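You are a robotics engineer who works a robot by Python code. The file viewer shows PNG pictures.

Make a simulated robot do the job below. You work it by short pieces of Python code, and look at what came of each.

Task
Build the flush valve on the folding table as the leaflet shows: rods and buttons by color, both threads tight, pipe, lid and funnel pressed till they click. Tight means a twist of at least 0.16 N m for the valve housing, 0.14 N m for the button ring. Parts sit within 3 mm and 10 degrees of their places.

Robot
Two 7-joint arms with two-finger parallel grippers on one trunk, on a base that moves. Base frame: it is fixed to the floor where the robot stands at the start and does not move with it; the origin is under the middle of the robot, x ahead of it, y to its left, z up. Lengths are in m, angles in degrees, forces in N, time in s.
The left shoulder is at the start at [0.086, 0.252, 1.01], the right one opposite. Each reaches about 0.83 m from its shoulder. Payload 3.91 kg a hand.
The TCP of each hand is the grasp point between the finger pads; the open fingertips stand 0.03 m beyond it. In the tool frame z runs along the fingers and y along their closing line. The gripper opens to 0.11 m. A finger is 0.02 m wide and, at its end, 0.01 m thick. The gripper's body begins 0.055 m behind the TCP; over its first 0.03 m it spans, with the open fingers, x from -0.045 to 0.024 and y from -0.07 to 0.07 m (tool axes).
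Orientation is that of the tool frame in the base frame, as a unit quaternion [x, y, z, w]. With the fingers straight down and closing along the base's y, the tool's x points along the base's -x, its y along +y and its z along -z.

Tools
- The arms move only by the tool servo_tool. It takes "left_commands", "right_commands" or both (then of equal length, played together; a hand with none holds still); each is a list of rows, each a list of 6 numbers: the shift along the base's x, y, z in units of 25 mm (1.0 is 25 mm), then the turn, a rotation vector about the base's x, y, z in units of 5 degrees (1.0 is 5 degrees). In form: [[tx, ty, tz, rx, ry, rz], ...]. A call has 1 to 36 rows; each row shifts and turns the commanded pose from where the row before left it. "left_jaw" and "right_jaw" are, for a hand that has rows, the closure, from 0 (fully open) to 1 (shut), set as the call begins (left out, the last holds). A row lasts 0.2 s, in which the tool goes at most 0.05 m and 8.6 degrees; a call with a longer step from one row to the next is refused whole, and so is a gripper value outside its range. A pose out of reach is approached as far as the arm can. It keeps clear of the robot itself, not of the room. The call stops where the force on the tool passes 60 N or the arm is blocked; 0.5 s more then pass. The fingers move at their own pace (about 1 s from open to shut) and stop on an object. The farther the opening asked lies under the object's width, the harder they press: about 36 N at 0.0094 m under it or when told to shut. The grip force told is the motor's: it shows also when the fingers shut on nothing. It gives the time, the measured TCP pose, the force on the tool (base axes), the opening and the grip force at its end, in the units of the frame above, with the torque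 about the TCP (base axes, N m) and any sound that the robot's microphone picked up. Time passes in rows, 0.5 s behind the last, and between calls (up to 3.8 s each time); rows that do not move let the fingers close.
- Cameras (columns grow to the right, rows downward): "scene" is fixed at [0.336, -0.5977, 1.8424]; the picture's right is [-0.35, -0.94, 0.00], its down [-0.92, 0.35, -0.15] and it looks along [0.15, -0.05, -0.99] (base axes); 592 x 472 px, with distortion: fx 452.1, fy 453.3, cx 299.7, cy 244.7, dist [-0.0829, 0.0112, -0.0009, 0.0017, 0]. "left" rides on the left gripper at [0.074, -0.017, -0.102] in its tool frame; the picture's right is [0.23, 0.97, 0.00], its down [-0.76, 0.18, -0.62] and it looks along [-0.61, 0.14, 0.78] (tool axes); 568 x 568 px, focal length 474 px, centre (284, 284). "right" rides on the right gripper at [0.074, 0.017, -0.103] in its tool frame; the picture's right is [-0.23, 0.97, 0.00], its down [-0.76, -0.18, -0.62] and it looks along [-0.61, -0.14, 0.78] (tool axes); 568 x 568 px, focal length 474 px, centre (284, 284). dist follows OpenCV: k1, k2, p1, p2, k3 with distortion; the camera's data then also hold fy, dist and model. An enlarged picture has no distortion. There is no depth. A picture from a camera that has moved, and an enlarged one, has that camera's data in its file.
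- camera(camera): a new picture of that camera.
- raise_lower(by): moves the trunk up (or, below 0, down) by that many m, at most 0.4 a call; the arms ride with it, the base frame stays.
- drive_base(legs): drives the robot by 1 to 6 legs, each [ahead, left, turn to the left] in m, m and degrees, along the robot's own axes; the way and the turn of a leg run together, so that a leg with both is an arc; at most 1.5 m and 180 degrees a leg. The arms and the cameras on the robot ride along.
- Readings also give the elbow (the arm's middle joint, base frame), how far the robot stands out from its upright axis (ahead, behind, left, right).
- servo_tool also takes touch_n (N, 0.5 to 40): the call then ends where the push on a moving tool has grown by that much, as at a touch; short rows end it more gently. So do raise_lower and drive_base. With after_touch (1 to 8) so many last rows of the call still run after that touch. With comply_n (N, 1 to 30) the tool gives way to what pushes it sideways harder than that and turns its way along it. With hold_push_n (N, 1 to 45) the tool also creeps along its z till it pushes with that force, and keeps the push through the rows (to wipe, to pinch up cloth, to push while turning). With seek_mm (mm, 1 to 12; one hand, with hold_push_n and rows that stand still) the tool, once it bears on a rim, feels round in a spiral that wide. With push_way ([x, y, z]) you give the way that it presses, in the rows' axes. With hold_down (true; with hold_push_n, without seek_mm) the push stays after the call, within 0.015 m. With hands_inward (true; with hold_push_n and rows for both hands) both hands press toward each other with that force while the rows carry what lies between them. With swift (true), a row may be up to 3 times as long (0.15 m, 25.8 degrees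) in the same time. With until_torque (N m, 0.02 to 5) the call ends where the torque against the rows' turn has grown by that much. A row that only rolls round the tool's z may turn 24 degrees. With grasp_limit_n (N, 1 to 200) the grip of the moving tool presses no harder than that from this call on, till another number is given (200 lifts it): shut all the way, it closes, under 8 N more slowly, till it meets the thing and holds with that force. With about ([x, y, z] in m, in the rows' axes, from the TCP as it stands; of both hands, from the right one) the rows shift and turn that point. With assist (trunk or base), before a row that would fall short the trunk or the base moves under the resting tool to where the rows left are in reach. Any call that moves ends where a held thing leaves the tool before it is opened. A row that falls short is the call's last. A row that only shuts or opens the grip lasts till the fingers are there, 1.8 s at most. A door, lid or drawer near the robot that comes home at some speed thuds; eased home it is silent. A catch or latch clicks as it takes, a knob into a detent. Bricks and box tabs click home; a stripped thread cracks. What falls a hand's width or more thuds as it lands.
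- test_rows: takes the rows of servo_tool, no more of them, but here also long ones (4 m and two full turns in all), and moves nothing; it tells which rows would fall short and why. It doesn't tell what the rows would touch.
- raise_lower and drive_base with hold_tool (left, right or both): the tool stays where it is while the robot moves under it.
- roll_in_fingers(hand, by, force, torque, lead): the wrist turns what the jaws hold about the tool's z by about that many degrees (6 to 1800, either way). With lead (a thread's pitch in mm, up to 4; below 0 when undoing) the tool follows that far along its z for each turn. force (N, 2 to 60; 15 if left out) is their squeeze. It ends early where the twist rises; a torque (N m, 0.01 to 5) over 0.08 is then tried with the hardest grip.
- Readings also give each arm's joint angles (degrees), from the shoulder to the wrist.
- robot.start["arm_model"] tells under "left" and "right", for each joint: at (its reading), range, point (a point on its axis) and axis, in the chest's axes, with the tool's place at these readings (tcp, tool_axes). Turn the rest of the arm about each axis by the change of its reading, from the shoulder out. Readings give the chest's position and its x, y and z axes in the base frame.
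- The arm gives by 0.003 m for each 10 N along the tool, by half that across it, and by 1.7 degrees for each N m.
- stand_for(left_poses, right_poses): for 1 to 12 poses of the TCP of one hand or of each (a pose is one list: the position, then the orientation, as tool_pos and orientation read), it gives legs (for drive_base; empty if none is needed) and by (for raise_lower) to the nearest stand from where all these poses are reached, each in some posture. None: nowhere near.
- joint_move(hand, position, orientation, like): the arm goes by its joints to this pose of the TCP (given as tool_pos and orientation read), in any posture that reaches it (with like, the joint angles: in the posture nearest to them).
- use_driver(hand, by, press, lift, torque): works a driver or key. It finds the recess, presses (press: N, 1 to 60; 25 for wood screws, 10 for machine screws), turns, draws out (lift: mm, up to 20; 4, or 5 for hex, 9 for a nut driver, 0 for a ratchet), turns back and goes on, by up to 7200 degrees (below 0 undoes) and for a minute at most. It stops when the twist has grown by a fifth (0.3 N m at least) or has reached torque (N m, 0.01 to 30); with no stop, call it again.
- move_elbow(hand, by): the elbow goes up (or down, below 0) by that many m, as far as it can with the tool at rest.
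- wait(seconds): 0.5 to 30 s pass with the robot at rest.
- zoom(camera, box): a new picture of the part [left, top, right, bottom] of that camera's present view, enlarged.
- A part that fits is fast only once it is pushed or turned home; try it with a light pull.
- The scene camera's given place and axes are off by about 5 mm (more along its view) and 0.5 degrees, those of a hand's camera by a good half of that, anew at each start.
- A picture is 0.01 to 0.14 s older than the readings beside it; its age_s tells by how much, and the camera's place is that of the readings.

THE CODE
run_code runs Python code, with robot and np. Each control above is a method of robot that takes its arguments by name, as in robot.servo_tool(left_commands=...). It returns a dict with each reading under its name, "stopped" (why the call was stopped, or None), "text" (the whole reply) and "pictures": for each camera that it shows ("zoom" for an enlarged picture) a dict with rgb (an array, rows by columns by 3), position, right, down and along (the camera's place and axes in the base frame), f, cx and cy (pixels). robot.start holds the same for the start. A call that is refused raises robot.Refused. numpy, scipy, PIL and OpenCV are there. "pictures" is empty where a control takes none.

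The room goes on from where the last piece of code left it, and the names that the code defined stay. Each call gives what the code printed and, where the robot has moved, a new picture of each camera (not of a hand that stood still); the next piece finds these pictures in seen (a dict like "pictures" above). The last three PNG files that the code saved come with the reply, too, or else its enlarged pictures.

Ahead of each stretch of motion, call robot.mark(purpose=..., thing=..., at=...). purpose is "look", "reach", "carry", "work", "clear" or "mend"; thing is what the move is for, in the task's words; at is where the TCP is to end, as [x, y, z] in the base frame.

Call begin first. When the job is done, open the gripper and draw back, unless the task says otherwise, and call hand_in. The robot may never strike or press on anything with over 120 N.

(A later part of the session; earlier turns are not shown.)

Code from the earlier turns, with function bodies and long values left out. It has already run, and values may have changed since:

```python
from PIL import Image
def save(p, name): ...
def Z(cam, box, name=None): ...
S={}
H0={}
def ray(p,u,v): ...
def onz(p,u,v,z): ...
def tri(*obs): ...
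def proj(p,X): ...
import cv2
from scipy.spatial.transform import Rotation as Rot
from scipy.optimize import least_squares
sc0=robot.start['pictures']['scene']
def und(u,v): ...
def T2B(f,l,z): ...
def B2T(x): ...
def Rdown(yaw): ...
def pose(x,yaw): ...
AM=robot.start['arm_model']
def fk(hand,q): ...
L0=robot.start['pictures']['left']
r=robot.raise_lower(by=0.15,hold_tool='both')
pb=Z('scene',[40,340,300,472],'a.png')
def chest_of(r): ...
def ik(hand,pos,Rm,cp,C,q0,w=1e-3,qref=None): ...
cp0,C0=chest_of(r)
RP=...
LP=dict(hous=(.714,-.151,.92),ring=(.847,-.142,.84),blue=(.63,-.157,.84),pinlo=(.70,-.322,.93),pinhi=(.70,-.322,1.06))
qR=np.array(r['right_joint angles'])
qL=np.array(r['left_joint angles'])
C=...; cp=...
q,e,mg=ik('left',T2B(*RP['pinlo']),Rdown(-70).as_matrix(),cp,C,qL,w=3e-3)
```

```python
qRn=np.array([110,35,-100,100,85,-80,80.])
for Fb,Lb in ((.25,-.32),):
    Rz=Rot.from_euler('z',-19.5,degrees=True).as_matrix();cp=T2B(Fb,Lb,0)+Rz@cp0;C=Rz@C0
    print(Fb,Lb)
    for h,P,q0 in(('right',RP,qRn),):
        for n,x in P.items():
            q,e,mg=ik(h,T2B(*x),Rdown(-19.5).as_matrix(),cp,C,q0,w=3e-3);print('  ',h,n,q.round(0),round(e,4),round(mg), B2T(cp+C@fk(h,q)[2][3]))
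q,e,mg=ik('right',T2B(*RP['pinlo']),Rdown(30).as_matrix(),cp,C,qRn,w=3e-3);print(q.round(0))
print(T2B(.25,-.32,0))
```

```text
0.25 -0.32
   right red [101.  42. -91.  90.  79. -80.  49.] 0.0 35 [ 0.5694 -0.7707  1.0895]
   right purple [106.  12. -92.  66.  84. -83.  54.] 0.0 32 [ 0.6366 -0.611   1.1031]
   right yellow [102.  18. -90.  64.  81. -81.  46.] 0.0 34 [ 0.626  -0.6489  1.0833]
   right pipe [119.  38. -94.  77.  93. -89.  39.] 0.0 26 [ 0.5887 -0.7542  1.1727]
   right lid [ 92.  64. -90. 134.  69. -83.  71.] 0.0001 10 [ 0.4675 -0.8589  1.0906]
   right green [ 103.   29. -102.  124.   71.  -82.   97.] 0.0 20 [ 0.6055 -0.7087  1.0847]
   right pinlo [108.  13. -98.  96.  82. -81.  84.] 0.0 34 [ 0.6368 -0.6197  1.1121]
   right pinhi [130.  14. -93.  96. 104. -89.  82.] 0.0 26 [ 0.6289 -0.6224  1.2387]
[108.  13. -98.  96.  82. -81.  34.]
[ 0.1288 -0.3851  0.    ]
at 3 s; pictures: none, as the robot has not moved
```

```python
r=robot.drive_base(legs=[[0.194,-0.360,-19.7]]);print(r['text'])
```

```text
clock: 6.7
left_tool_pos: [0.4953, -0.6117, 1.07]
left_orientation: [0.177, 0.984, 0.0, 0.0]
left_ft_force: [-0.6, 0.0, -1.1]
left_torque: [0.0, 0.02, 0.0]
left_gripper_width: 0.11
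left_grasp_force: 0.1
left_joint angles: [120.6, -1.3, -78.1, 86.7, -85.0, 102.0, -90.9]
left_elbow: [0.568, -0.3161, 1.1931]
right_tool_pos: [0.3207, -0.9133, 1.0783]
right_orientation: [0.176, 0.984, 0.0, 0.001]
right_ft_force: [0.2, -0.6, -0.1]
right_torque: [-0.01, -0.02, 0.03]
right_gripper_width: 0.11
right_grasp_force: 0.0
right_joint angles: [24.6, 108.4, 10.0, 120.7, 110.6, -88.4, 32.1]
right_elbow: [0.0141, -0.9461, 1.2633]
trunk travel left (down, up): [-0.417, 0.097]
robot x, y, heading: [0.1257, -0.3859, -20.3]
stands out: [0.477, 0.284, 0.31, 0.643]
chest position: [0.1653, -0.3994, 1.1643]
chest axes: [[0.8501, -0.3152, -0.4219], [0.3475, 0.9377, -0.0004], [0.3957, -0.1462, 0.9066]]
at 7 s; pictures: scene, right, left
```

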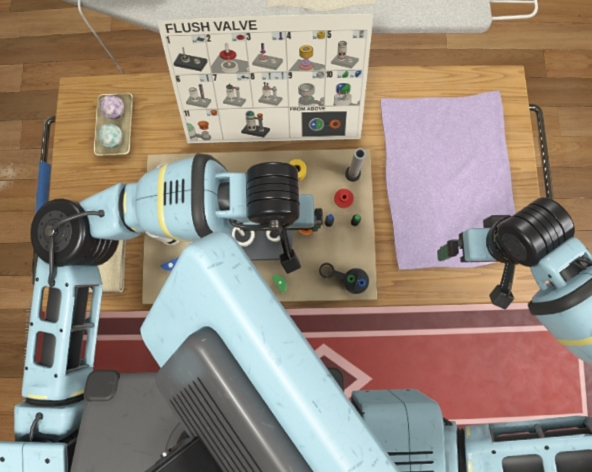

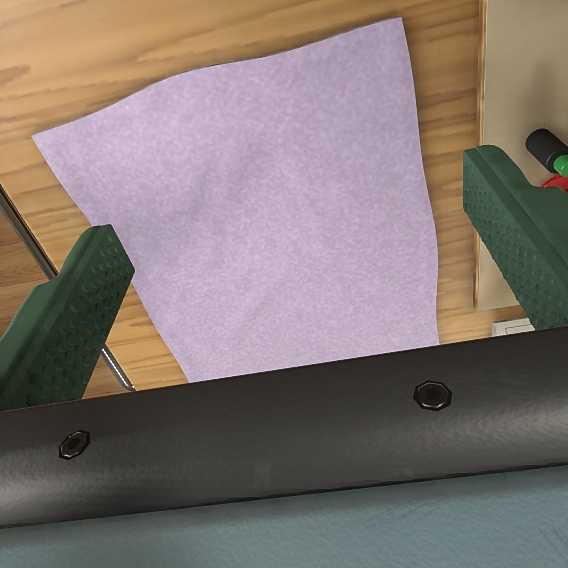

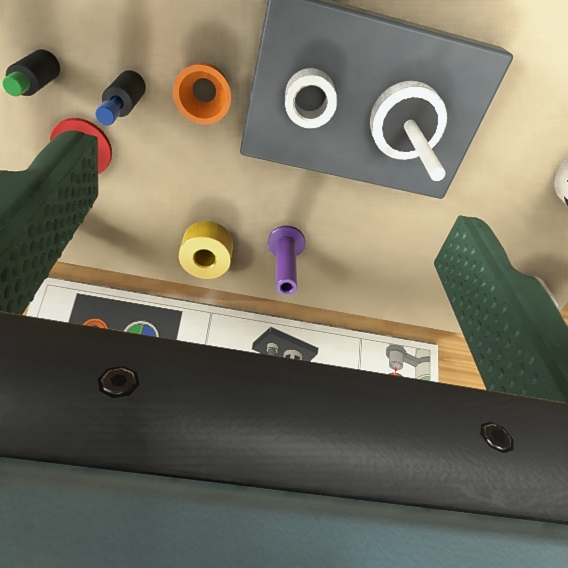

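```python
V={}   # views: name -> dict(cam, tiles)
def snap(cam,name,n=4):
    full=robot.camera(camera=cam);p=full['pictures'][cam]
    tiles=[]
    if cam!='scene':
        w=200
        for y in (0,130,260):
            for x in (0,123,245,368):
                tiles.append(Z(cam,[x,y,x+w,y+w]))
    V[name]=dict(cam=cam,full=p,tiles=tiles);return V[name]
V['s0']=dict(cam='scene',full=sc0,tiles=list(S.values()))
V['r0']=dict(cam='right',full=H0['full'],tiles=[H0[k] for k in 'BHGR'])
V['l0']=dict(cam='left',full=L0,tiles=[])
R1=r
snap('left','l1');snap('right','r1')
print(robot.camera(camera='left')['text'])
L1={}
L1['B']=Z('left',[270,35,460,225],'a.png');L1['R']=Z('left',[0,0,240,240],'b.png');L1['Y']=Z('left',[165,180,320,335],'c.png')
V['l1']['tiles']+=list(L1.values())
print({a:b for a,b in L1['B'].items() if a!='rgb'});print({a:b for a,b in V['l1']['full'].items() if a!='rgb'});print({a:b for a,b in seen['left'].items() if a!='rgb'})
```

```text
taken
{'position': array([ 0.42  , -0.6026,  1.1736]), 'right': array([0.1257, 0.9921, 0.0002]), 'down': array([ 0.776 , -0.0984,  0.6231]), 'along': array([ 0.6182, -0.0782, -0.7821]), 'f': 1417.5, 'cx': 41.9, 'cy': 744.4, 'age_s': 0.017}
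{'position': array([ 0.42  , -0.6026,  1.1736]), 'right': array([0.1257, 0.9921, 0.0002]), 'down': array([ 0.776 , -0.0984,  0.6231]), 'along': array([ 0.6182, -0.0782, -0.7821]), 'f': 474.1, 'cx': 284.0, 'cy': 284.0, 'age_s': 0.017}
{'position': array([ 0.42  , -0.6026,  1.1736]), 'right': array([0.1257, 0.9921, 0.0002]), 'down': array([ 0.776 , -0.0984,  0.6231]), 'along': array([ 0.6182, -0.0782, -0.7821]), 'f': 474.1, 'cx': 284.0, 'cy': 284.0, 'age_s': 0.017}
at 7 s; pictures: a.png, b.png, c.png
```

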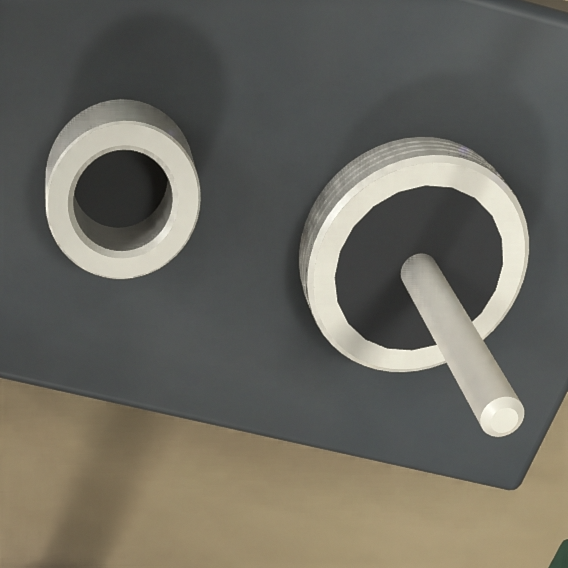

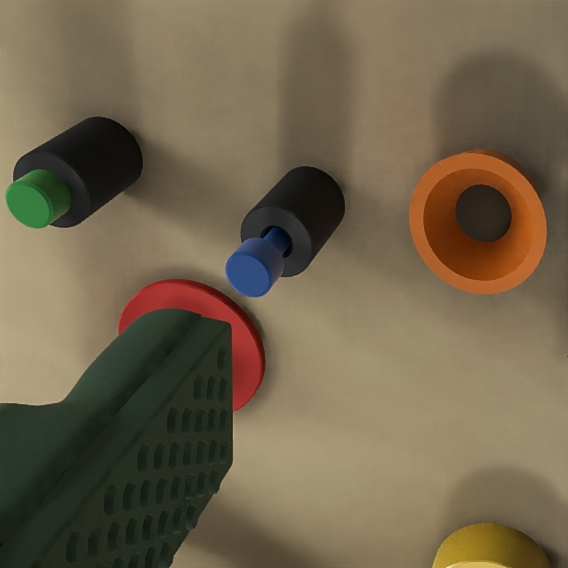

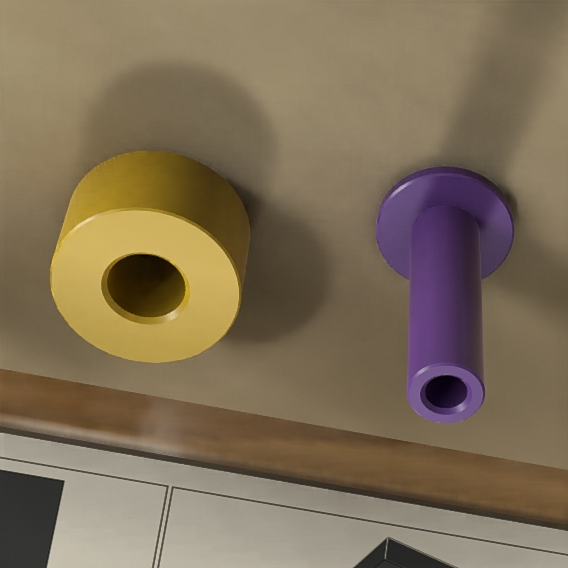

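```python
src=r'''
from scipy import ndimage as ndi
from scipy.sparse import lil_matrix
CAM={c:np.zeros(6) for c in('scene','left','right')}
VD={}   # per view delta
PT={};PO=[]  # points and their observations
AX={};CI={};CO=[]  # axes xy, circles name->[z,r], observations
def nrm(p,uv):
    uv=np.asarray(uv,float);return (uv-[p['cx'],p['cy']])/p['f']
def vpose(vn,cam=None,vd=None):
    v=V[vn];p=v['full'];R=v.get('R')
    if R is None:
        R=np.array([p['right'],p['down'],p['along']]).T;u,_,w=np.linalg.svd(R);R=u@w;v['R']=R
    c=CAM[v['cam']] if cam is None else cam
    d=VD.get(vn,np.zeros(6)) if vd is None else vd
    return np.array(p['position'])+R@c[:3]+d[:3],Rot.from_rotvec(d[3:]).as_matrix()@R@Rot.from_rotvec(c[3:]).as_matrix()
def pn(P,X):
    Y=(np.asarray(X)-P[0])@P[1];return Y[...,:2]/Y[...,2:]
def pp(vn,p,X): return pn(vpose(vn),X)*p['f']+[p['cx'],p['cy']]
def vray(vn,xy):
    o,R=vpose(vn);d=R@np.r_[xy,1];return o,d/np.linalg.norm(d)
def vz(vn,p,uv,z):
    o,d=vray(vn,nrm(p,uv));return o+d*(z-o[2])/d[2]
def vtri(*obs):
    A=np.zeros((3,3));b=np.zeros(3);L=[]
    for vn,p,uv in obs:
        o,d=vray(vn,nrm(p,uv));M=np.eye(3)-np.outer(d,d);A+=M;b+=M@o;L.append((o,M))
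    x=np.linalg.solve(A,b);return x,np.array([1000*np.linalg.norm(M@(x-o)) for o,M in L]).round(2)
def addpt(name,*obs,sig=1.2):
    for vn,p,uv in obs: PO.append((name,vn,nrm(p,np.array(uv)+.5),sig/p['f']))
    if name not in PT: PT[name]=vtri(*obs)[0]
def cres(P,c,r,xy):
    o,R=P;d=np.c_[xy,np.ones(len(xy))]@R.T;Q=o+d*((c[2]-o[2])/d[:,2])[:,None]
    a=np.arctan2(Q[:,1]-c[1],Q[:,0]-c[0]);e=np.c_[np.cos(a),np.sin(a),0*a];t=np.c_[-np.sin(a),np.cos(a),0*a]
    q=pn(P,c+r*e);T=pn(P,c+r*e+1e-5*t)-q;T/=np.linalg.norm(T,axis=1)[:,None];D=xy-q
    return D[:,0]*T[:,1]-D[:,1]*T[:,0]
EXTRA=[]
def solve(verbose=True,fixcam=False):
    keys=[]
    vs=sorted({o[1] for o in PO}|{o[1] for o in CO})
    if not fixcam: keys+=[(CAM,c) for c in CAM]
    for v in vs:
        VD.setdefault(v,np.zeros(6))
        if V[v]['cam']!='scene' and not fixcam: keys.append((VD,v))
    keys+=[(PT,n) for n in sorted({o[0] for o in PO})]
    cs=sorted({o[0] for o in CO});keys+=[(AX,a) for a in sorted({c.split('.')[0] for c in cs})]+[(CI,c) for c in cs]
    def blocks():
        B=[]
        for n,v,xy,s in PO: B.append(({('V',v),('C',V[v]['cam']),('P',n)},lambda P,n=n,v=v,xy=xy,s=s:(pn(P(v),PT[n])-xy)/s))
        for n,v,xy,s in CO: B.append(({('V',v),('C',V[v]['cam']),('A',n.split('.')[0]),('I',n)},lambda P,n=n,v=v,xy=xy,s=s:cres(P(v),np.r_[AX[n.split('.')[0]],CI[n][0]],CI[n][1],xy)/s))
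        for c in CAM:
            sg=np.r_[.005,.005,.008,[np.radians(.5)]*3] if c=='scene' else np.r_[.002,.002,.003,[np.radians(.3)]*3]
            B.append(({('C',c)},lambda P,c=c,sg=sg:CAM[c]/sg))
        for v in vs: B.append(({('V',v)},lambda P,v=v:VD[v]/np.r_[[.0003]*3,[np.radians(.05)]*3]))
        for c in cs: B.append(({('I',c)},lambda P,c=c,z=CI[c][0]:np.array([(CI[c][0]-z)/.02])))
        return B+EXTRA
    B=blocks();tag=lambda D:{id(CAM):'C',id(VD):'V',id(PT):'P',id(AX):'A',id(CI):'I'}[id(D)]
    def mkP():
        ch={}
        def P(v):
            if v not in ch: ch[v]=vpose(v)
            return ch[v]
        return P
    N=sum(len(D[k]) for D,k in keys)
    for it in range(12):
        P=mkP();rs=[np.atleast_1d(f(P)) for _,f in B];off=np.r_[0,np.cumsum([len(x) for x in rs])];r0=np.concatenate(rs)
        J=np.zeros((len(r0),N));j=0
        for D,k in keys:
            ids=[i for i,(dep,_) in enumerate(B) if (tag(D),k) in dep];D[k]=np.array(D[k],float)
            for i in range(len(D[k])):
                D[k][i]+=1e-6;P=mkP()
                for b in ids: J[off[b]:off[b+1],j]=(B[b][1](P)-rs[b])/1e-6
                D[k][i]-=1e-6;j+=1
        w=1/np.sqrt(np.maximum(1,np.abs(r0)/1.5));Jw=J*w[:,None];Hs=Jw.T@Jw+np.eye(N)*1e-2;dx=-np.linalg.solve(Hs,Jw.T@(r0*w));j=0
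        for D,k in keys: n=len(D[k]);D[k]=D[k]+dx[j:j+n];j+=n
        if np.abs(dx).max()<1e-5: break
    sd=np.sqrt(np.diag(np.linalg.inv(Hs)));j=0;SD.clear()
    for D,k in keys: n=len(D[k]);SD[(tag(D),k)]=sd[j:j+n];j+=n
    print('rms',np.sqrt(np.mean(r0**2)).round(3),'n',len(r0),'it',it)
    if not fixcam:
        for c in CAM: print(c,(CAM[c][:3]*1e3).round(2),np.degrees(CAM[c][3:]).round(3),'+-',(SD['C',c][:3]*1e3).round(2),np.degrees(SD['C',c][3:]).round(3))
    for i,o in enumerate(PO+CO):
        m=np.sqrt(np.mean(rs[i]**2))
        if m>(1.8 if i<len(PO) else .7): print('  high',o[0],o[1],m.round(2))
    if verbose: show(verbose)
SD={}
def show(sel=True):
    for n in PT:
        if (sel is True or n in sel) and ('P',n) in SD: print('  P',n,PT[n],(SD['P',n]*1e3).round(1))
    for a in AX:
        if (sel is True or a in sel) and ('A',a) in SD:
            print('  A',a,AX[a],(SD['A',a]*1e3).round(2),{c.split('.')[1]:(round(float(CI[c][0]),4),round(float(CI[c][1]*2e3),2)) for c in CI if c.split('.')[0]==a and ('I',c) in SD})
def circ_pts(c,r,a): return np.asarray(c)+r*np.c_[np.cos(a),np.sin(a),0*a]
def best_tile(vn,X):
    best=None
    for p in V[vn]['tiles']:
        uv=pp(vn,p,X);h,w=p['rgb'].shape[:2];fr=np.mean((uv[:,0]>6)&(uv[:,0]<w-6)&(uv[:,1]>6)&(uv[:,1]<h-6))
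        s=fr*100+p['f']/1e4
        if best is None or s>best[0]: best=(s,p)
    return best[1]
def zoom_at(vn,X,rad,name=None,minw=95):
    v=V[vn];f=v['full'];P=vpose(vn);xy=pn(P,X);dep=(np.asarray(X)-P[0])@P[1][:,2]
    if v['cam']=='scene':
        r2=xy@xy;xy=xy*(1-0.0829*r2+0.0112*r2*r2)
    uv=xy*f['f']+[f['cx'],f['cy']];H,W=f['rgb'].shape[:2]
    h=int(min(H,max(minw*H/W,2*rad/dep*f['f'])));w=int(h*W/H)
    x=int(np.clip(uv[0]-w/2,0,W-w));y=int(np.clip(uv[1]-h/2,0,H-h))
    p=Z(v['cam'],[x,y,x+w,y+h],name);v['tiles'].append(p);return p
def edges(p,uv,nv,k,pol=0,thr=2.0):
    if 'sm' not in p: p['sm']=ndi.gaussian_filter(p['rgb'].astype(float),(0.8,0.8,0))
    s=np.arange(-k-1,k+1.01,.25);Q=uv[:,None,:]+s[None,:,None]*nv[:,None,:]-.5
    I=np.stack([ndi.map_coordinates(p['sm'][...,c],[Q[...,1],Q[...,0]],order=1,mode='nearest') for c in range(3)],-1)
    G=(I[:,8:]-I[:,:-8])/2
    g=np.linalg.norm(G,axis=2) if np.isscalar(pol) and pol==0 else (G.sum(2)*pol/1.73 if np.isscalar(pol) else G@np.array(pol,float)/np.linalg.norm(pol))
    g=ndi.gaussian_filter1d(g,1.5,axis=1);i=g.argmax(1);ss=s[4:-4][i];h,w=p['rgb'].shape[:2]
    E=uv+ss[:,None]*nv;ok=(g.max(1)>thr)&(i>0)&(i<g.shape[1]-1)&(E[:,0]>2)&(E[:,0]<w-2)&(E[:,1]>2)&(E[:,1]<h-2)
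    return E,ok
OV=[]
def fit2d(vn,p,E,z):
    Q=np.array([vz(vn,p,e,z)[:2] for e in E]);m=Q.mean(0);A=np.c_[2*(Q-m),np.ones(len(Q))];s=np.linalg.lstsq(A,((Q-m)**2).sum(1),rcond=None)[0]
    return np.r_[m+s[:2],z],np.sqrt(s[2]+s[0]**2+s[1]**2)
def addc(name,vn,p=None,pts=None,z=None,k=4,arc=None,pol=0,mask=None,sig=.35,store=True,tol=.8,hold=False):
    """arc: list of (a0,a1) deg, 0 = side nearest the camera. pol: sign of brightness change going outward"""
    ax=name.split('.')[0];P=vpose(vn)
    if pts is not None: c,r=fit2d(vn,p,np.array(pts,float)+.5,z if z is not None else CI[name][0])
    else: c,r=np.r_[AX[ax],CI[name][0]],CI[name][1]
    a0=np.arctan2(P[0][1]-c[1],P[0][0]-c[0])
    a=a0+np.radians(np.concatenate([np.arange(x,y,2.5) for x,y in (arc or [(0,360)])]))
    if p is None: p=best_tile(vn,circ_pts(c,r,a))
    rng=np.random.default_rng(0)
    for kk in (k,min(k,2)):
        uv=pp(vn,p,circ_pts(c,r,a));T=pp(vn,p,circ_pts(c,r,a+1e-3))-uv;nv=np.c_[T[:,1],-T[:,0]];nv/=np.linalg.norm(nv,axis=1)[:,None]
        nv*=np.sign(((uv-pp(vn,p,c))*nv).sum(1))[:,None]
        E,ok=edges(p,uv,nv,kk,pol)
        if mask is not None: ok&=mask(E)
        E=E[ok]
        if len(E)<8: print('few',name,vn);return
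        xy=nrm(p,E);o,R=P;d=np.c_[xy,np.ones(len(xy))]@R.T;Q=(o+d*((c[2]-o[2])/d[:,2])[:,None])[:,:2]-c[:2]
        def cf(i):
            s=np.linalg.lstsq(np.c_[2*Q[i],np.ones(len(Q[i]))],(Q[i]**2).sum(1),rcond=None)[0];return np.r_[c[:2]+s[:2],c[2]],np.sqrt(abs(s[2]+s[0]**2+s[1]**2))
        best=None
        for t in range(150):
            c1,r1=cf(rng.choice(len(Q),3,replace=False));e=np.abs(cres(P,c1,r1,xy))*p['f'];sc=np.minimum(e,tol).__pow__(2).sum()
            if np.isfinite(sc) and (best is None or sc<best[0]): best=(sc,e<tol)
        c1,r1=cf(best[1]);inl=np.abs(cres(P,c1,r1,xy))*p['f']<tol;c1,r1=cf(inl);c,r=c1,r1
    E=E[inl]
    if store:
        CO[:]=[o for o in CO if not(o[0]==name and o[1]==vn)]
        sub=E[np.linspace(0,len(E)-1,min(len(E),24)).astype(int)]
        CO.append((name,vn,nrm(p,sub),sig*np.sqrt(len(sub)/2)/p['f']))
        AX.setdefault(ax,c[:2].copy());CI.setdefault(name,np.array([c[2],r]))
    OV.append((name+' '+vn,p,E));return c,r,nrm(p,E)
def overlay(fn='ov.png',cell=300,cols=4):
    ims=[]
    for n,p,E in OV:
        m=(E.max(0)+E.min(0))/2;h=max((E.max(0)-E.min(0)).max()*.65,20);s=cell/(2*h)
        M=np.array([[s,0,-(m[0]-h-.5)*s-.5],[0,s,-(m[1]-h-.5)*s-.5]]);im=cv2.warpAffine(np.ascontiguousarray(p['rgb']).astype(np.uint8),M,(cell,cell),flags=cv2.INTER_CUBIC)
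        for e in E[::2]: cv2.circle(im,tuple((((e-m+h)*s-.5)*8).astype(int)),8,(0,255,255),-1,cv2.LINE_AA,3)
        cv2.putText(im,n,(3,14),0,.5,(255,0,255),1);ims.append(im)
    while len(ims)%cols: ims.append(np.zeros_like(ims[0]))
    Image.fromarray(np.vstack([np.hstack(ims[i:i+cols]) for i in range(0,len(ims),cols)])).save(fn);OV.clear()
'''
open('ba.py','w').write(src);exec(src)
addpt('pintop',('s0',S['B'],(171,183)),('r0',H0['B'],(319,429)),('l1',L1['B'],(504,419.5)))
addpt('bluedot',('s0',S['L2'],(236,393)),('r0',H0['H'],(313,137)))
addpt('greendot',('s0',S['G'],(265,279)),('r0',H0['G'],(416,208)))
addc('seat.in','s0',S['B'],[(147,226),(259,226),(203,171),(203,282)],z=.84,pol=1,tol=1.2)
addc('seat.in','r0',H0['B'],[(292,255),(404,259),(349,215)],z=.84,pol=1,tol=1.2)
addc('seat.in','l1',L1['B'],[(335,280),(503,252),(430,185),(400,350)],z=.84,pol=1,tol=1.5)
addc('sock.in','s0',S['B'],[(378,220),(440,220),(409,189),(409,251)],z=.84,pol=1,arc=[(-80,80)])
addc('sock.out','s0',S['B'],[(358,220),(460,220),(409,171)],z=.84,pol=-1)
addc('sock.out','r0',H0['B'],[(187,245),(140,281),(130,203)],z=.84,pol=-1,mask=lambda E:E[:,0]>105)
addc('sock.out','l1',L1['B'],[(46,205),(200,195),(122,278),(125,121)],z=.84,pol=-1)
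CO[:]=[o for o in CO if o[0]!='sock.in']
addc('yel.out','s0',S['R1'],[(276,158),(403,158),(340,97),(340,219)],z=.83)
addc('yel.out','l1',L1['Y'],[(50,280),(241,295),(150,362),(140,208)],z=.83)
addc('yel.in','s0',S['R1'],[(314,157),(365,157),(340,133),(340,182)],z=.83,pol=1)
addc('yel.in','l1',L1['Y'],[(107,283),(185,287),(146,253),(146,317)],z=.83,pol=1)
addc('yel.in','r0',H0['R'],[(271,383),(320,385),(296,368),(296,398)],z=.83,pol=1)
addc('pur.in','s0',S['R1'],[(122,172),(149,172),(135,159),(135,185)],z=.86,pol=1,k=3)
addc('pur.in','l1',L1['Y'],[(425,391),(467,392),(446,375),(446,408)],z=.86,pol=1,k=3)
addc('pur.fl','s0',S['R1'],[(103,228),(197,228),(175,189)],z=.81,arc=[(80,140),(230,280)])
addc('pur.fl','l1',L1['Y'],[(376,228),(514,230),(400,273),(490,272)],z=.81,arc=[(80,140),(220,280)])
addc('fun.out','s0',S['R3'],[(63,305),(178,305),(121,249),(121,361)],z=.825)
addc('fun.out','l1',L1['R'],[(409,218),(547,228),(482,294),(475,152)],z=.825)
addc('rb.top','s0',S['R3'],[(262,243),(297,243),(280,226),(280,259)],z=.87,k=2)
addc('rb.top','l1',L1['R'],[(226,272),(271,274),(249,296),(248,250)],z=.87,k=2)
addc('rg.top','s0',S['R3'],[(439,246),(474,246),(456,229),(456,263)],z=.86,k=2)
addc('rg.top','l1',L1['R'],[(6,202),(53,208),(32,228),(28,181)],z=.86,k=2)
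overlay(cols=5,cell=240);solve()
```

```text
rms 0.243 n 563 it 9
scene [-3.97  4.54 -2.09] [ 0.081 -0.316  0.956] +- [2.23 2.94 5.68] [0.175 0.11  0.196]
left [-0.42  1.26  3.34] [-0.103  0.053 -0.125] +- [1.59 1.54 2.09] [0.175 0.145 0.165]
right [-0.51 -1.18 -1.32] [ 0.152 -0.141 -0.153] +- [1.63 1.62 2.11] [0.196 0.18  0.194]
  P pintop [ 0.5511 -0.5322  0.9263] [2.4 1.6 2.8]
  P bluedot [ 0.5496 -0.3526  0.8303] [2.7 2.2 3.7]
  P greendot [ 0.4219 -0.5714  0.8294] [2.1 1.6 3.5]
  A seat [ 0.5511 -0.5324] [2.52 1.65] {'in': (0.8498, 37.91)}
  A sock [ 0.5266 -0.5984] [2.41 1.73] {'out': (0.8521, 34.21)}
  A yel [ 0.6534 -0.7018] [3.25 2.34] {'out': (0.8357, 44.64), 'in': (0.8344, 18.51)}
  A pur [ 0.6611 -0.6309] [3.22 2.03] {'in': (0.8758, 9.3), 'fl': (0.813, 34.36)}
  A fun [ 0.5192 -0.6732] [2.48 2.04] {'out': (0.831, 40.36)}
  A rb [ 0.5115 -0.727 ] [2.43 2.32] {'top': (0.8751, 12.11)}
  A rg [ 0.4905 -0.7837] [2.42 2.68] {'top': (0.8618, 12.08)}
at 7 s; pictures: ov.png
```

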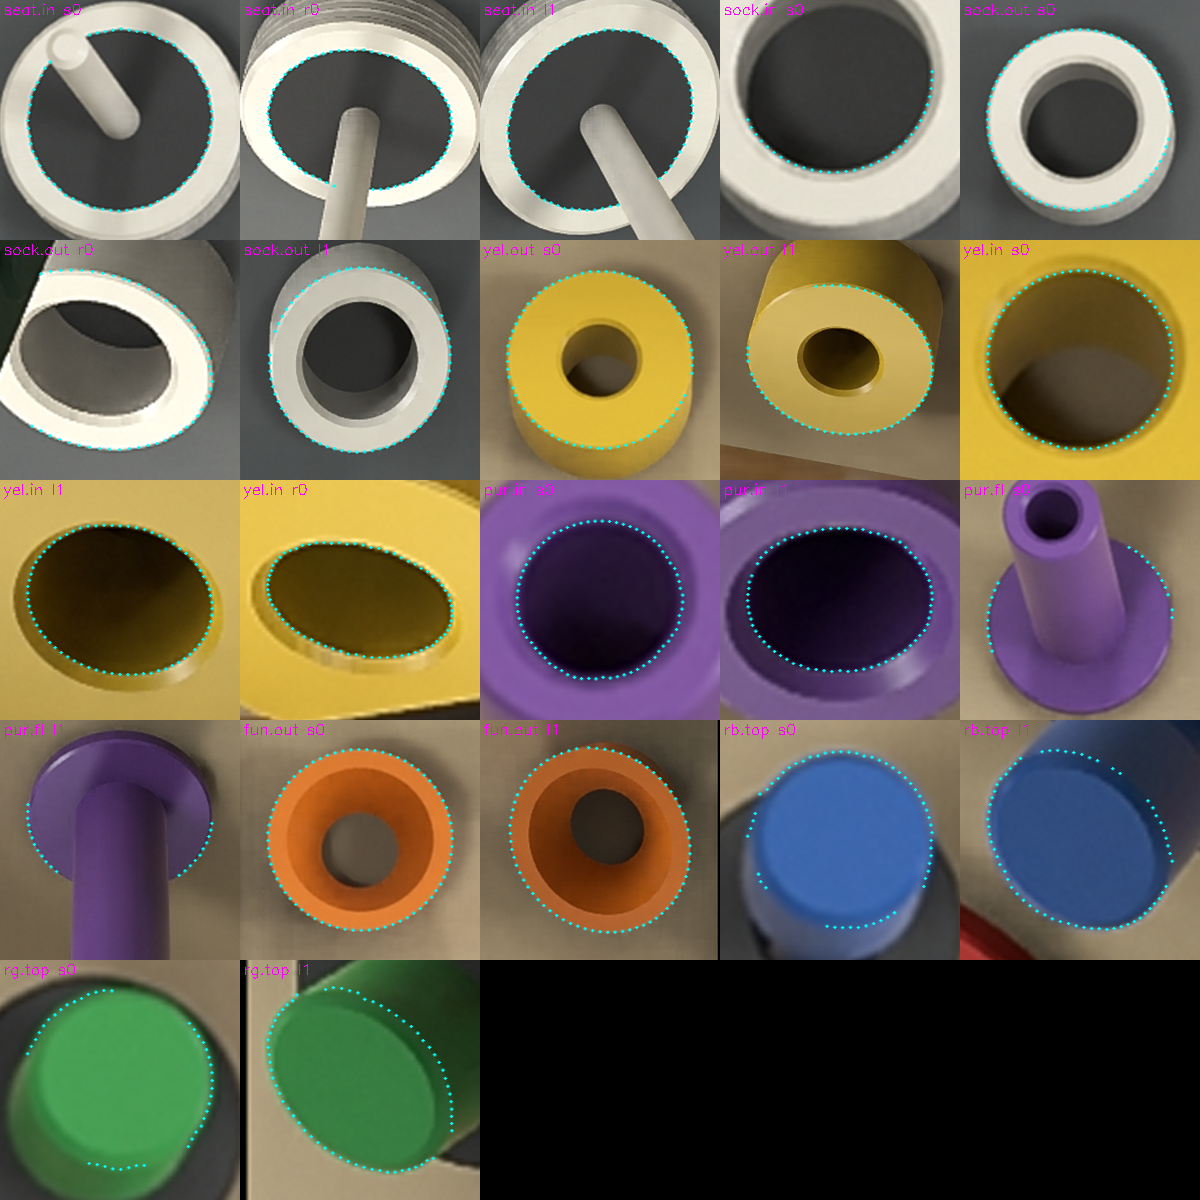

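```python
zt=0.810
def c2(name,vn,p,pts,z,**k):
    c,r,xy=addc(name,vn,p,pts,z=z,store=False,**k);print(name,c,B2T(c),round(r*2e3,1));return c,r
cr,_=c2('red.out','s0',S['R3'],[(302,121),(432,121),(367,58)],zt+.004,arc=[(80,280)])
for z in (.82,.825): c2('red.hub','s0',S['R3'],[(357,114),(383,114),(370,101),(370,127)],z,k=2)
c2('pst.bot','s0',S['R2'],[(362,207),(413,256),(462,215)],zt,arc=[(-80,80)])
for z in (.94,.95): c2('pipe.top','s0',S['R2'],[(422,71),(497,71),(459,36)],z,arc=[(80,280)])
c2('hous.bot','s0',S['L2'],[(319,180),(240,265),(298,238)],zt,arc=[(-70,70)])
for z in (.92,.93): c2('hous.top','s0',S['L2'],[(51,125),(231,125),(141,37),(141,214)],z,tol=1.5)
c2('ring.bot','s0',S['L1'],[(303,185),(225,261),(281,238)],zt,arc=[(-70,70)])
for z in (.835,.84): c2('ring.top','s0',S['L1'],[(124,163),(283,163),(203,86),(203,239)],z,tol=1.5)
OV.clear()
src=r'''
ST=dict(R1)
def upd(r):
    for k,v in r.items():
        if k not in('pictures',): ST[k]=v
    return r
def Rt(yaw,tilt=0): return Rot.from_euler('z',yaw,degrees=True)*Rot.from_euler('y',-tilt,degrees=True)*Rot.from_quat([0,1,0,0])
def cur(h): return np.array(ST[h+'_tool_pos'],float),Rot.from_quat(ST[h+'_orientation'])
def yawtilt(R):
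    M=R.as_matrix();yaw=np.degrees(np.arctan2(-M[0,1],M[1,1]));return yaw,np.degrees(np.arcsin(-M[2,0]))
def plan(h,wps,yaw=None,tilt=0,dyaw=None,v=.03,acc=.008,blend=.03,rot=(0,1),n=None,start=None,w=8.0,keep=False):
    p0,R0=start or cur(h);y0,t0=yawtilt(R0)
    if dyaw is None: dyaw=0 if yaw is None else (yaw-y0+180)%360-180
    res=(R0*Rt(y0,t0).inv()).as_rotvec()
    if keep: tilt=t0
    W=[p0]+[np.array(x,float) for x in wps];pts=[W[0]]
    for i in range(1,len(W)-1):
        a,b=W[i-1]-W[i],W[i+1]-W[i];la,lb=np.linalg.norm(a),np.linalg.norm(b);bl=blend[i-1] if np.iterable(blend) else blend
        A=W[i]+a/la*min(bl,la*.5);Bq=W[i]+b/lb*min(bl,lb*.5)
        for t in np.linspace(0,1,12): pts.append((1-t)**2*A+2*t*(1-t)*W[i]+t*t*Bq)
    pts.append(W[-1]);pts=np.array(pts);s=np.r_[0,np.cumsum(np.linalg.norm(np.diff(pts,axis=0),axis=1))];Ltot=max(s[-1],1e-9)
    def prof(t,a):
        t=np.clip(t,0,1);vm=1/(1-a);return np.where(t<a,vm*t*t/(2*a),np.where(t>1-a,1-vm*(1-t)**2/(2*a),vm*(t-a/2)))
    for N in ([n] if n else range(2,37)):
        t=np.linspace(0,1,N+1);u=prof(t,min(.5,max(3/N,.2)));X=np.c_[[np.interp(u*Ltot,s,pts[:,k]) for k in range(3)]].T
        ta,tb=np.interp(rot,u,t);g=prof((t-ta)/(tb-ta),min(.5,2/(N*(tb-ta))))
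        Rs=[Rot.from_rotvec(res*(1 if keep else 1-x))*Rt(y0+dyaw*x,t0+(tilt-t0)*x) for x in g]
        dX=np.diff(X,axis=0);dR=np.degrees([(Rs[i+1]*Rs[i].inv()).as_rotvec() for i in range(N)])
        sp=np.linalg.norm(dX,axis=1)
        if sp.max()<=v and np.linalg.norm(dR,axis=1).max()<=w and np.abs(np.diff(np.r_[0,sp,0])).max()<=acc: break
    return np.c_[dX/.025,dR/5].round(5).tolist()
def brief(r,h):
    y,t=yawtilt(Rot.from_quat(r[h+'_orientation']))
    print(h,'t',r['clock'],'pos',r[h+'_tool_pos'],'yaw %.1f tilt %.1f'%(y,t),'F',r[h+'_ft_force'],'T',r[h+'_torque'],'w',r[h+'_gripper_width'],'gf',r[h+'_grasp_force'],'q',r[h+'_joint angles'])
STD={'stopped','text','clock','pictures','trunk travel left (down, up)','robot x, y, heading','stands out','chest position','chest axes'}|{h+s for h in('left','right') for s in('_tool_pos','_orientation','_ft_force','_torque','_gripper_width','_grasp_force','_joint angles','_elbow')}
def extra(r):
    for l in r['text'].split('\n'):
        if l.split(':')[0] not in STD or l.startswith('stopped'): print('   >>',l)
def run(h,rows,jaw=None,**k):
    a={h+'_commands':rows}
    if jaw is not None: a[h+'_jaw']=float(jaw)
    r=upd(robot.servo_tool(**a,**k));brief(r,h);extra(r);return r
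def J(w): return float(np.clip(1-w/0.11,0,1))
def test(h,rows): print('test:',robot.test_rows(**{h+'_commands':rows})['text'])
def mark(p,t,at): robot.mark(purpose=p,thing=t,at=[round(float(x),4) for x in at])
Z6=[0,0,0,0,0,0]
'''
open('mv.py','w').write(src);exec(src)
print(yawtilt(Rt(-40,10)),Rt(0,10).as_matrix())
rows=plan('left',[[.627,-.372,1.07]],dyaw=253);print(len(rows));test('left',rows)
rows=plan('right',[[cr[0],cr[1],.95]],yaw=-42,tilt=10);print(len(rows));test('right',rows+[[0,10,1,0,0,0]])
```

```text
red.out [ 0.5522 -0.7811  0.814 ] [ 0.7813 -0.5519  0.814 ] 46.3
red.hub [ 0.5529 -0.7817  0.82  ] [ 0.7821 -0.5523  0.82  ] 9.3
red.hub [ 0.5518 -0.7808  0.825 ] [ 0.7808 -0.5518  0.825 ] 9.3
pst.bot [ 0.599  -0.8236  0.81  ] [ 0.8395 -0.5764  0.81  ] 36.1
pipe.top [ 0.6017 -0.8259  0.94  ] [ 0.8429 -0.5777  0.94  ] 24.6
pipe.top [ 0.5987 -0.8234  0.95  ] [ 0.8392 -0.5763  0.95  ] 24.3
hous.bot [ 0.6253 -0.3733  0.81  ] [ 0.714  -0.1432  0.81  ] 58.1
hous.top [ 0.625  -0.3734  0.92  ] [ 0.7138 -0.1434  0.92  ] 59.0
hous.top [ 0.6218 -0.3758  0.93  ] [ 0.7116 -0.1467  0.93  ] 58.4
ring.bot [ 0.7552 -0.4114  0.81  ] [ 0.8492 -0.1357  0.81  ] 57.5
ring.top [ 0.7556 -0.4114  0.835 ] [ 0.8496 -0.1356  0.835 ] 57.2
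ring.top [ 0.7535 -0.4123  0.84  ] [ 0.8479 -0.1371  0.84  ] 56.9
(np.float64(-39.99999999999999), np.float64(10.000000000000002)) [[-0.9848  0.      0.1736]
 [ 0.      1.      0.    ]
 [-0.1736  0.     -0.9848]]
34
test: every row is in reach
16
test: right hand would fall short: row 17 (row 17: the arm would meet the other arm; short by 0.195 m and 0.0 degrees; no clear posture reaches the last pose from here; it does with the base -0.071 m ahead and 0.071 to the left and the trunk moved by -0.3; it does with the tool turned by [1.0, -30.0, 4.0] degrees about the base axes; with assist the robot looks for a place from which the rows are in reach)
at 7 s; pictures: scene
```

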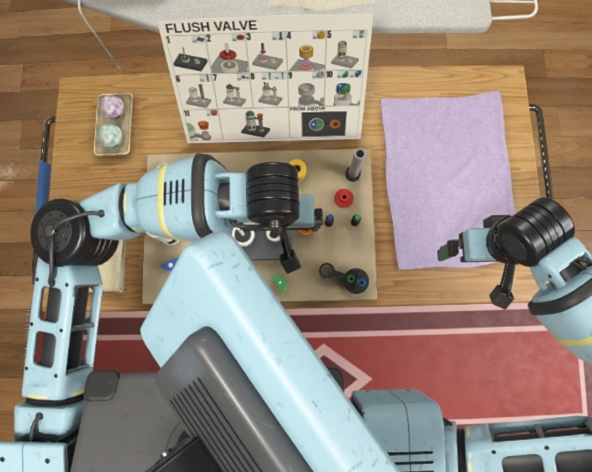

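```python
lrows=plan('left',[[.627,-.372,1.07]],dyaw=253,n=10)
rrows=plan('right',[[cr[0],cr[1],.95]],yaw=-42,tilt=10,n=10)
more=[[0,0,-4,0,0,0],[0,0,5.5,0,0,0],[0,5,0,0,0,5],[0,5,0,0,0,5],[0,0,-4,0,0,0]]
print(robot.test_rows(left_commands=lrows+[Z6]*5,right_commands=rrows+more)['text'])
cp1,C1=chest_of(ST)
q,e,mg=ik('right',[.53,-.775,.97],Rt(-42,10).as_matrix(),cp1,C1,qRn,w=3e-3);print(q,e,mg)
q0=np.array(ST['right_joint angles'])
for t in np.linspace(0,1,9):
    p,R,pts=fk('right',q0+(q-q0)*t);print(B2T(cp1+C1@p),(C1@R)[:,2],B2T(cp1+C1@pts[3]))
```

```text
right hand would fall short: row 13, 14, 15 (row 13: joint 2 at its end (1 is at the shoulder); short by 0.019 m and 4.0 degrees; the last pose is in reach with the trunk moved by 0.05 m; with assist the robot looks for a place from which the rows are in reach)
[118.5781  45.8721 -94.4199 107.9517  81.896  -86.4018  84.1307] 1.703031539975827e-05 28.598176392760692
[ 0.6071 -0.7523  1.0788] [ 0.0032 -0.0005 -1.    ] [ 0.3292 -0.8881  1.2659]
[ 0.609  -0.7696  1.0503] [ 0.0624  0.0749 -0.9952] [ 0.3164 -0.9012  1.2204]
[ 0.6199 -0.7658  1.0178] [ 0.1076  0.1498 -0.9828] [ 0.3222 -0.9067  1.1745]
[ 0.6395 -0.743   0.9881] [ 0.1321  0.2116 -0.9684] [ 0.3453 -0.9044  1.1351]
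[ 0.6646 -0.7056  0.9665] [ 0.1347  0.2461 -0.9598] [ 0.3823 -0.8947  1.1078]
[ 0.6908 -0.6605  0.9548] [ 0.1218  0.239  -0.9633] [ 0.4278 -0.8781  1.0969]
[ 0.7149 -0.6153  0.9524] [ 0.1066  0.1785 -0.9781] [ 0.4756 -0.8553  1.1041]
[ 0.7367 -0.5776  0.9575] [ 0.105   0.0589 -0.9927] [ 0.5193 -0.8274  1.1292]
[ 0.7583 -0.5536  0.97  ] [ 0.1291 -0.1162 -0.9848] [ 0.5532 -0.7953  1.1696]
at 7 s; pictures: scene
```

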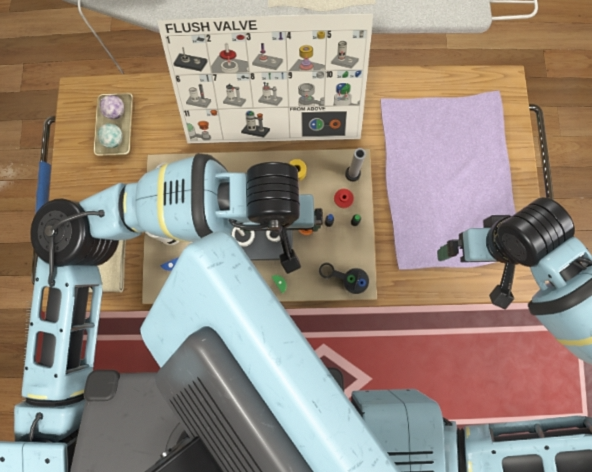

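```python
mark('reach','valve housing',[.625,-.373,1.07])
r=run('left',plan('left',[[.625,-.373,1.07]],dyaw=251,w=8.5),jaw=J(.085))
def hd(yaw): return np.array([np.cos(np.radians(yaw)),np.sin(np.radians(yaw)),0])
Rg=Rt(-42,10);tz=Rg.as_matrix()[:,2]
tip=np.array([.552,-.781,.817]);pre=tip-tz*(.03+.135);print(pre)
q,e,mg=ik('right',pre,Rg.as_matrix(),cp1,C1,qRn,w=3e-3)
mark('reach','red seal',tip-tz*.03)
r=upd(robot.joint_move(hand='right',position=pre.tolist(),orientation=Rg.as_quat().tolist(),like=q.tolist()));brief(r,'right');extra(r);print(r['chest position'])
```

```text
left t 13.5 pos [0.6268, -0.3746, 1.0713] yaw -129.2 tilt -0.1 F [0.5, -0.5, -0.9] T [0.0, -0.04, 0.02] w 0.0851 gf 0.0 q [134.8, 42.1, -96.8, 108.6, -74.0, 91.5, 137.1]
   >> left joints allow a turn about the tool's z of: [310.0, -40.0]
[ 0.5307 -0.7618  0.9795]
right t 17.6 pos [0.5305, -0.7628, 0.9805] yaw -42.0 tilt 10.1 F [0.9, -0.1, -0.5] T [-0.01, -0.01, 0.02] w 0.11 gf 0.0 q [117.6, 44.4, -91.6, 108.5, 81.9, -89.0, 86.1]
[0.1651, -0.3999, 1.1638]
at 18 s; pictures: scene, right, left
```

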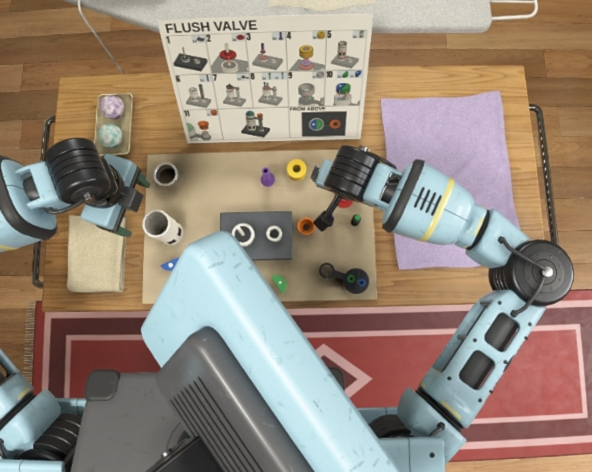

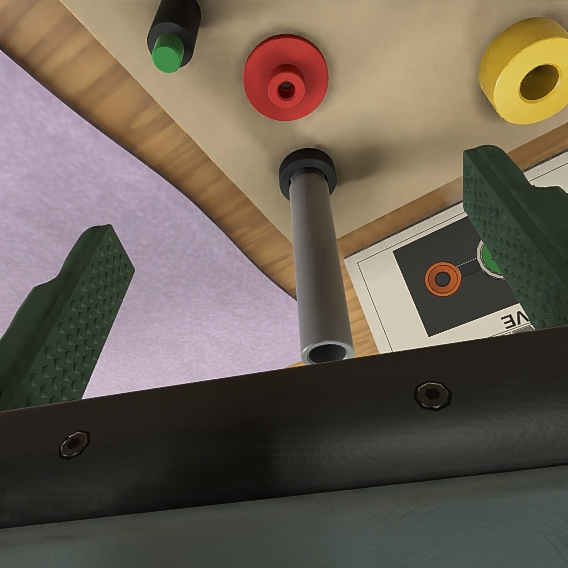

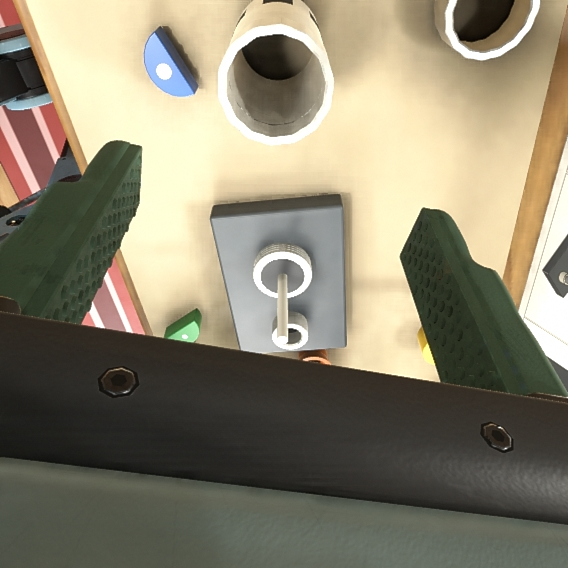

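```python
snap('left','l2');snap('right','r2')
pa=zoom_at('l2',[.545,-.55,.875],.06,'a.png')
pbb=zoom_at('r2',[.552,-.781,.815],.03,'b.png')
pc=zoom_at('l2',PT['bluedot'],.03,'c.png')
print(pp('l2',pa,PT['pintop']),pp('l2',pc,PT['bluedot']),pp('r2',pbb,[.552,-.781,.824]))
zoom_at('r2',[.6534,-.7018,.83],.03);zoom_at('r2',[.4905,-.7837,.86],.02);zoom_at('r2',[.599,-.8236,.95],.02);zoom_at('r2',[.599,-.8236,.82],.03)
zoom_at('l2',[.625,-.373,.92],.036);zoom_at('l2',[.755,-.411,.836],.036);pg=zoom_at('l2',PT['greendot'],.03)
```

```text
[276.5339 396.5238] [287.9533 284.787 ] [292.5849 325.9864]
at 18 s; pictures: a.png, b.png, c.png
```

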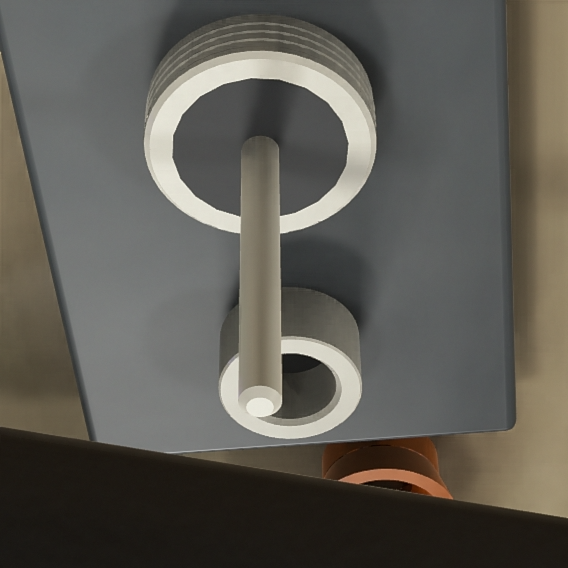

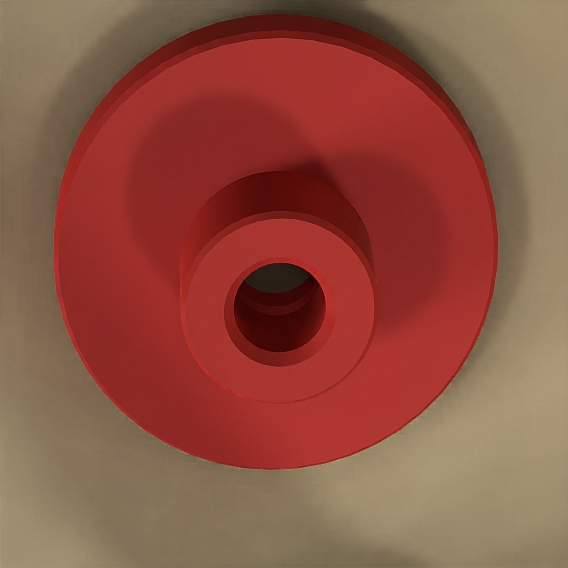

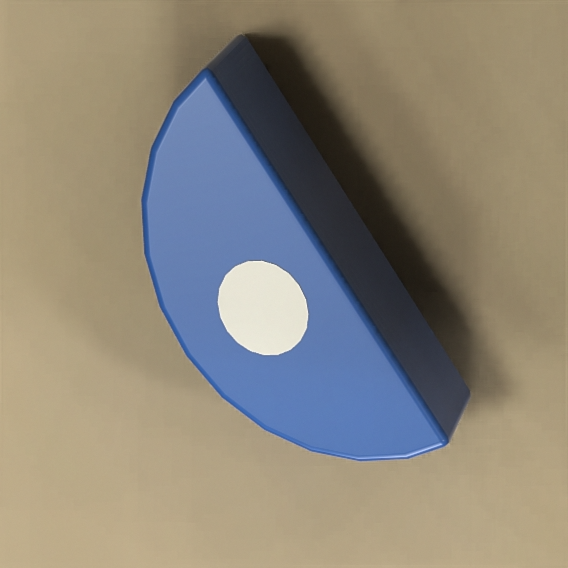

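```python
addpt('pintop',('l2',pa,(260,406.5)))
PO[:]=[o for o in PO if o[0] not in('bluedot','greendot')]
addc('bd.dot','l2',pc,[(218,303),(308,314),(258,260),(268,355)],z=.83,pol=-1)
addc('bd.dot','s0',S['L2'],[(221,393),(251,393),(236,379),(236,408)],z=.83,pol=-1)
addc('bd.dot','r0',H0['H'],[(291,138),(335,135),(314,119),(312,155)],z=.83,pol=-1)
addc('gd.dot','s0',S['G'],[(256,279),(274,279),(265,270),(265,288)],z=.83,pol=-1)
addc('gd.dot','r0',H0['G'],[(404,207),(428,209),(415,197),(417,219)],z=.83,pol=-1)
addc('seat.in','l2',pa,[(172,147),(348,147),(260,79)],pol=1,tol=1.6)
addc('sock.out','l2',pa,[(219,385),(362,388),(291,438),(300,337)],pol=-1,mask=lambda E:(E[:,0]<236)|(E[:,0]>285)|(E[:,1]>420))
addc('red.in','r2',pbb,[(234,306),(325,306),(281,263),(279,352)],z=.823,pol=(1,0,0))
addc('red.in','s0',S['R3'],[(357,114),(383,114),(370,101),(370,127)],z=.823,k=2,pol=(1,0,0))
addc('red.out','r2',pbb,[(54,245),(497,245),(276,469)],z=.814,arc=[(90,270)],pol=(-1,1,1))
addc('red.out','s0',S['R3'],[(302,121),(432,121),(367,58)],z=.814,arc=[(90,270)],pol=(-1,1,1))
solve(False)
addc('yel.in','r2',k=12,pol=1);addc('yel.out','r2',k=12,arc=[(100,260)]);addc('gd.dot','l2',k=6,pol=(-1,0,-1))
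addc('hous.top','s0',S['L2'],[(51,125),(231,125),(141,37),(141,214)],z=.92,tol=1.5,arc=[(85,275)],pol=-1,sig=.6)
addc('hous.top','l2',k=14,tol=2.5,arc=[(85,275)],pol=-1,sig=1)
addc('ring.top','s0',S['L1'],[(124,163),(283,163),(203,86),(203,239)],z=.836,tol=1.5,pol=-1,sig=.6)
addc('ring.top','l2',k=18,tol=2.5,arc=[(85,275)],pol=-1,sig=1)
addc('pipe.top','s0',S['R2'],[(422,71),(497,71),(459,36)],z=.949,arc=[(85,275)])
addc('pipe.top','r2',k=20,sig=1)
overlay(cols=6,cell=220);solve()
```

```text
rms 0.22 n 837 it 3
scene [-5.36  5.4   0.84] [ 0.023 -0.297  1.065] +- [1.72 2.49 1.83] [0.14  0.095 0.08 ]
left [0.77 0.85 2.22] [-0.018  0.028 -0.039] +- [0.58 1.15 1.35] [0.112 0.082 0.086]
right [ 0.44 -1.19 -1.8 ] [ 0.19  -0.208 -0.076] +- [0.71 1.3  1.27] [0.144 0.103 0.097]
rms 0.257 n 1056 it 2
scene [-5.84  5.95  1.1 ] [ 0.047 -0.273  1.064] +- [1.37 1.72 1.67] [0.098 0.076 0.076]
left [0.81 1.01 2.  ] [0.004 0.018 0.018] +- [0.51 1.11 1.26] [0.09  0.075 0.081]
right [ 0.64 -1.02 -1.82] [ 0.24  -0.235 -0.146] +- [0.53 1.2  1.21] [0.09  0.082 0.081]
  P pintop [ 0.5492 -0.5312  0.9281] [0.4 0.4 1.7]
  A seat [ 0.5491 -0.5312] [0.34 0.34] {'in': (0.8516, 37.75)}
  A sock [ 0.5247 -0.5969] [0.35 0.34] {'out': (0.8539, 34.03)}
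  A yel [ 0.6505 -0.7   ] [0.46 0.4 ] {'out': (0.8374, 44.51), 'in': (0.8364, 18.48)}
  A pur [ 0.6583 -0.6295] [0.45 0.37] {'in': (0.8777, 9.25), 'fl': (0.8151, 34.17)}
  A fun [ 0.5171 -0.6713] [0.45 0.41] {'out': (0.8333, 40.13)}
  A rb [ 0.5092 -0.7247] [0.41 0.46] {'top': (0.8775, 12.03)}
  A rg [ 0.4883 -0.781 ] [0.43 0.52] {'top': (0.8641, 12.0)}
  A bd [ 0.5479 -0.3524] [0.47 0.43] {'dot': (0.8318, 10.07)}
  A gd [ 0.4205 -0.5699] [0.39 0.4 ] {'dot': (0.8318, 5.72)}
  A red [ 0.5496 -0.7786] [0.48 0.52] {'in': (0.826, 9.28), 'out': (0.8165, 45.94)}
  A hous [ 0.6232 -0.3731] [0.43 0.43] {'top': (0.9209, 58.57)}
  A ring [ 0.7523 -0.4114] [0.52 0.5 ] {'top': (0.8372, 56.92)}
  A pipe [ 0.596  -0.8208] [0.5 0.5] {'top': (0.9514, 24.05)}
at 18 s; pictures: ov.png
```

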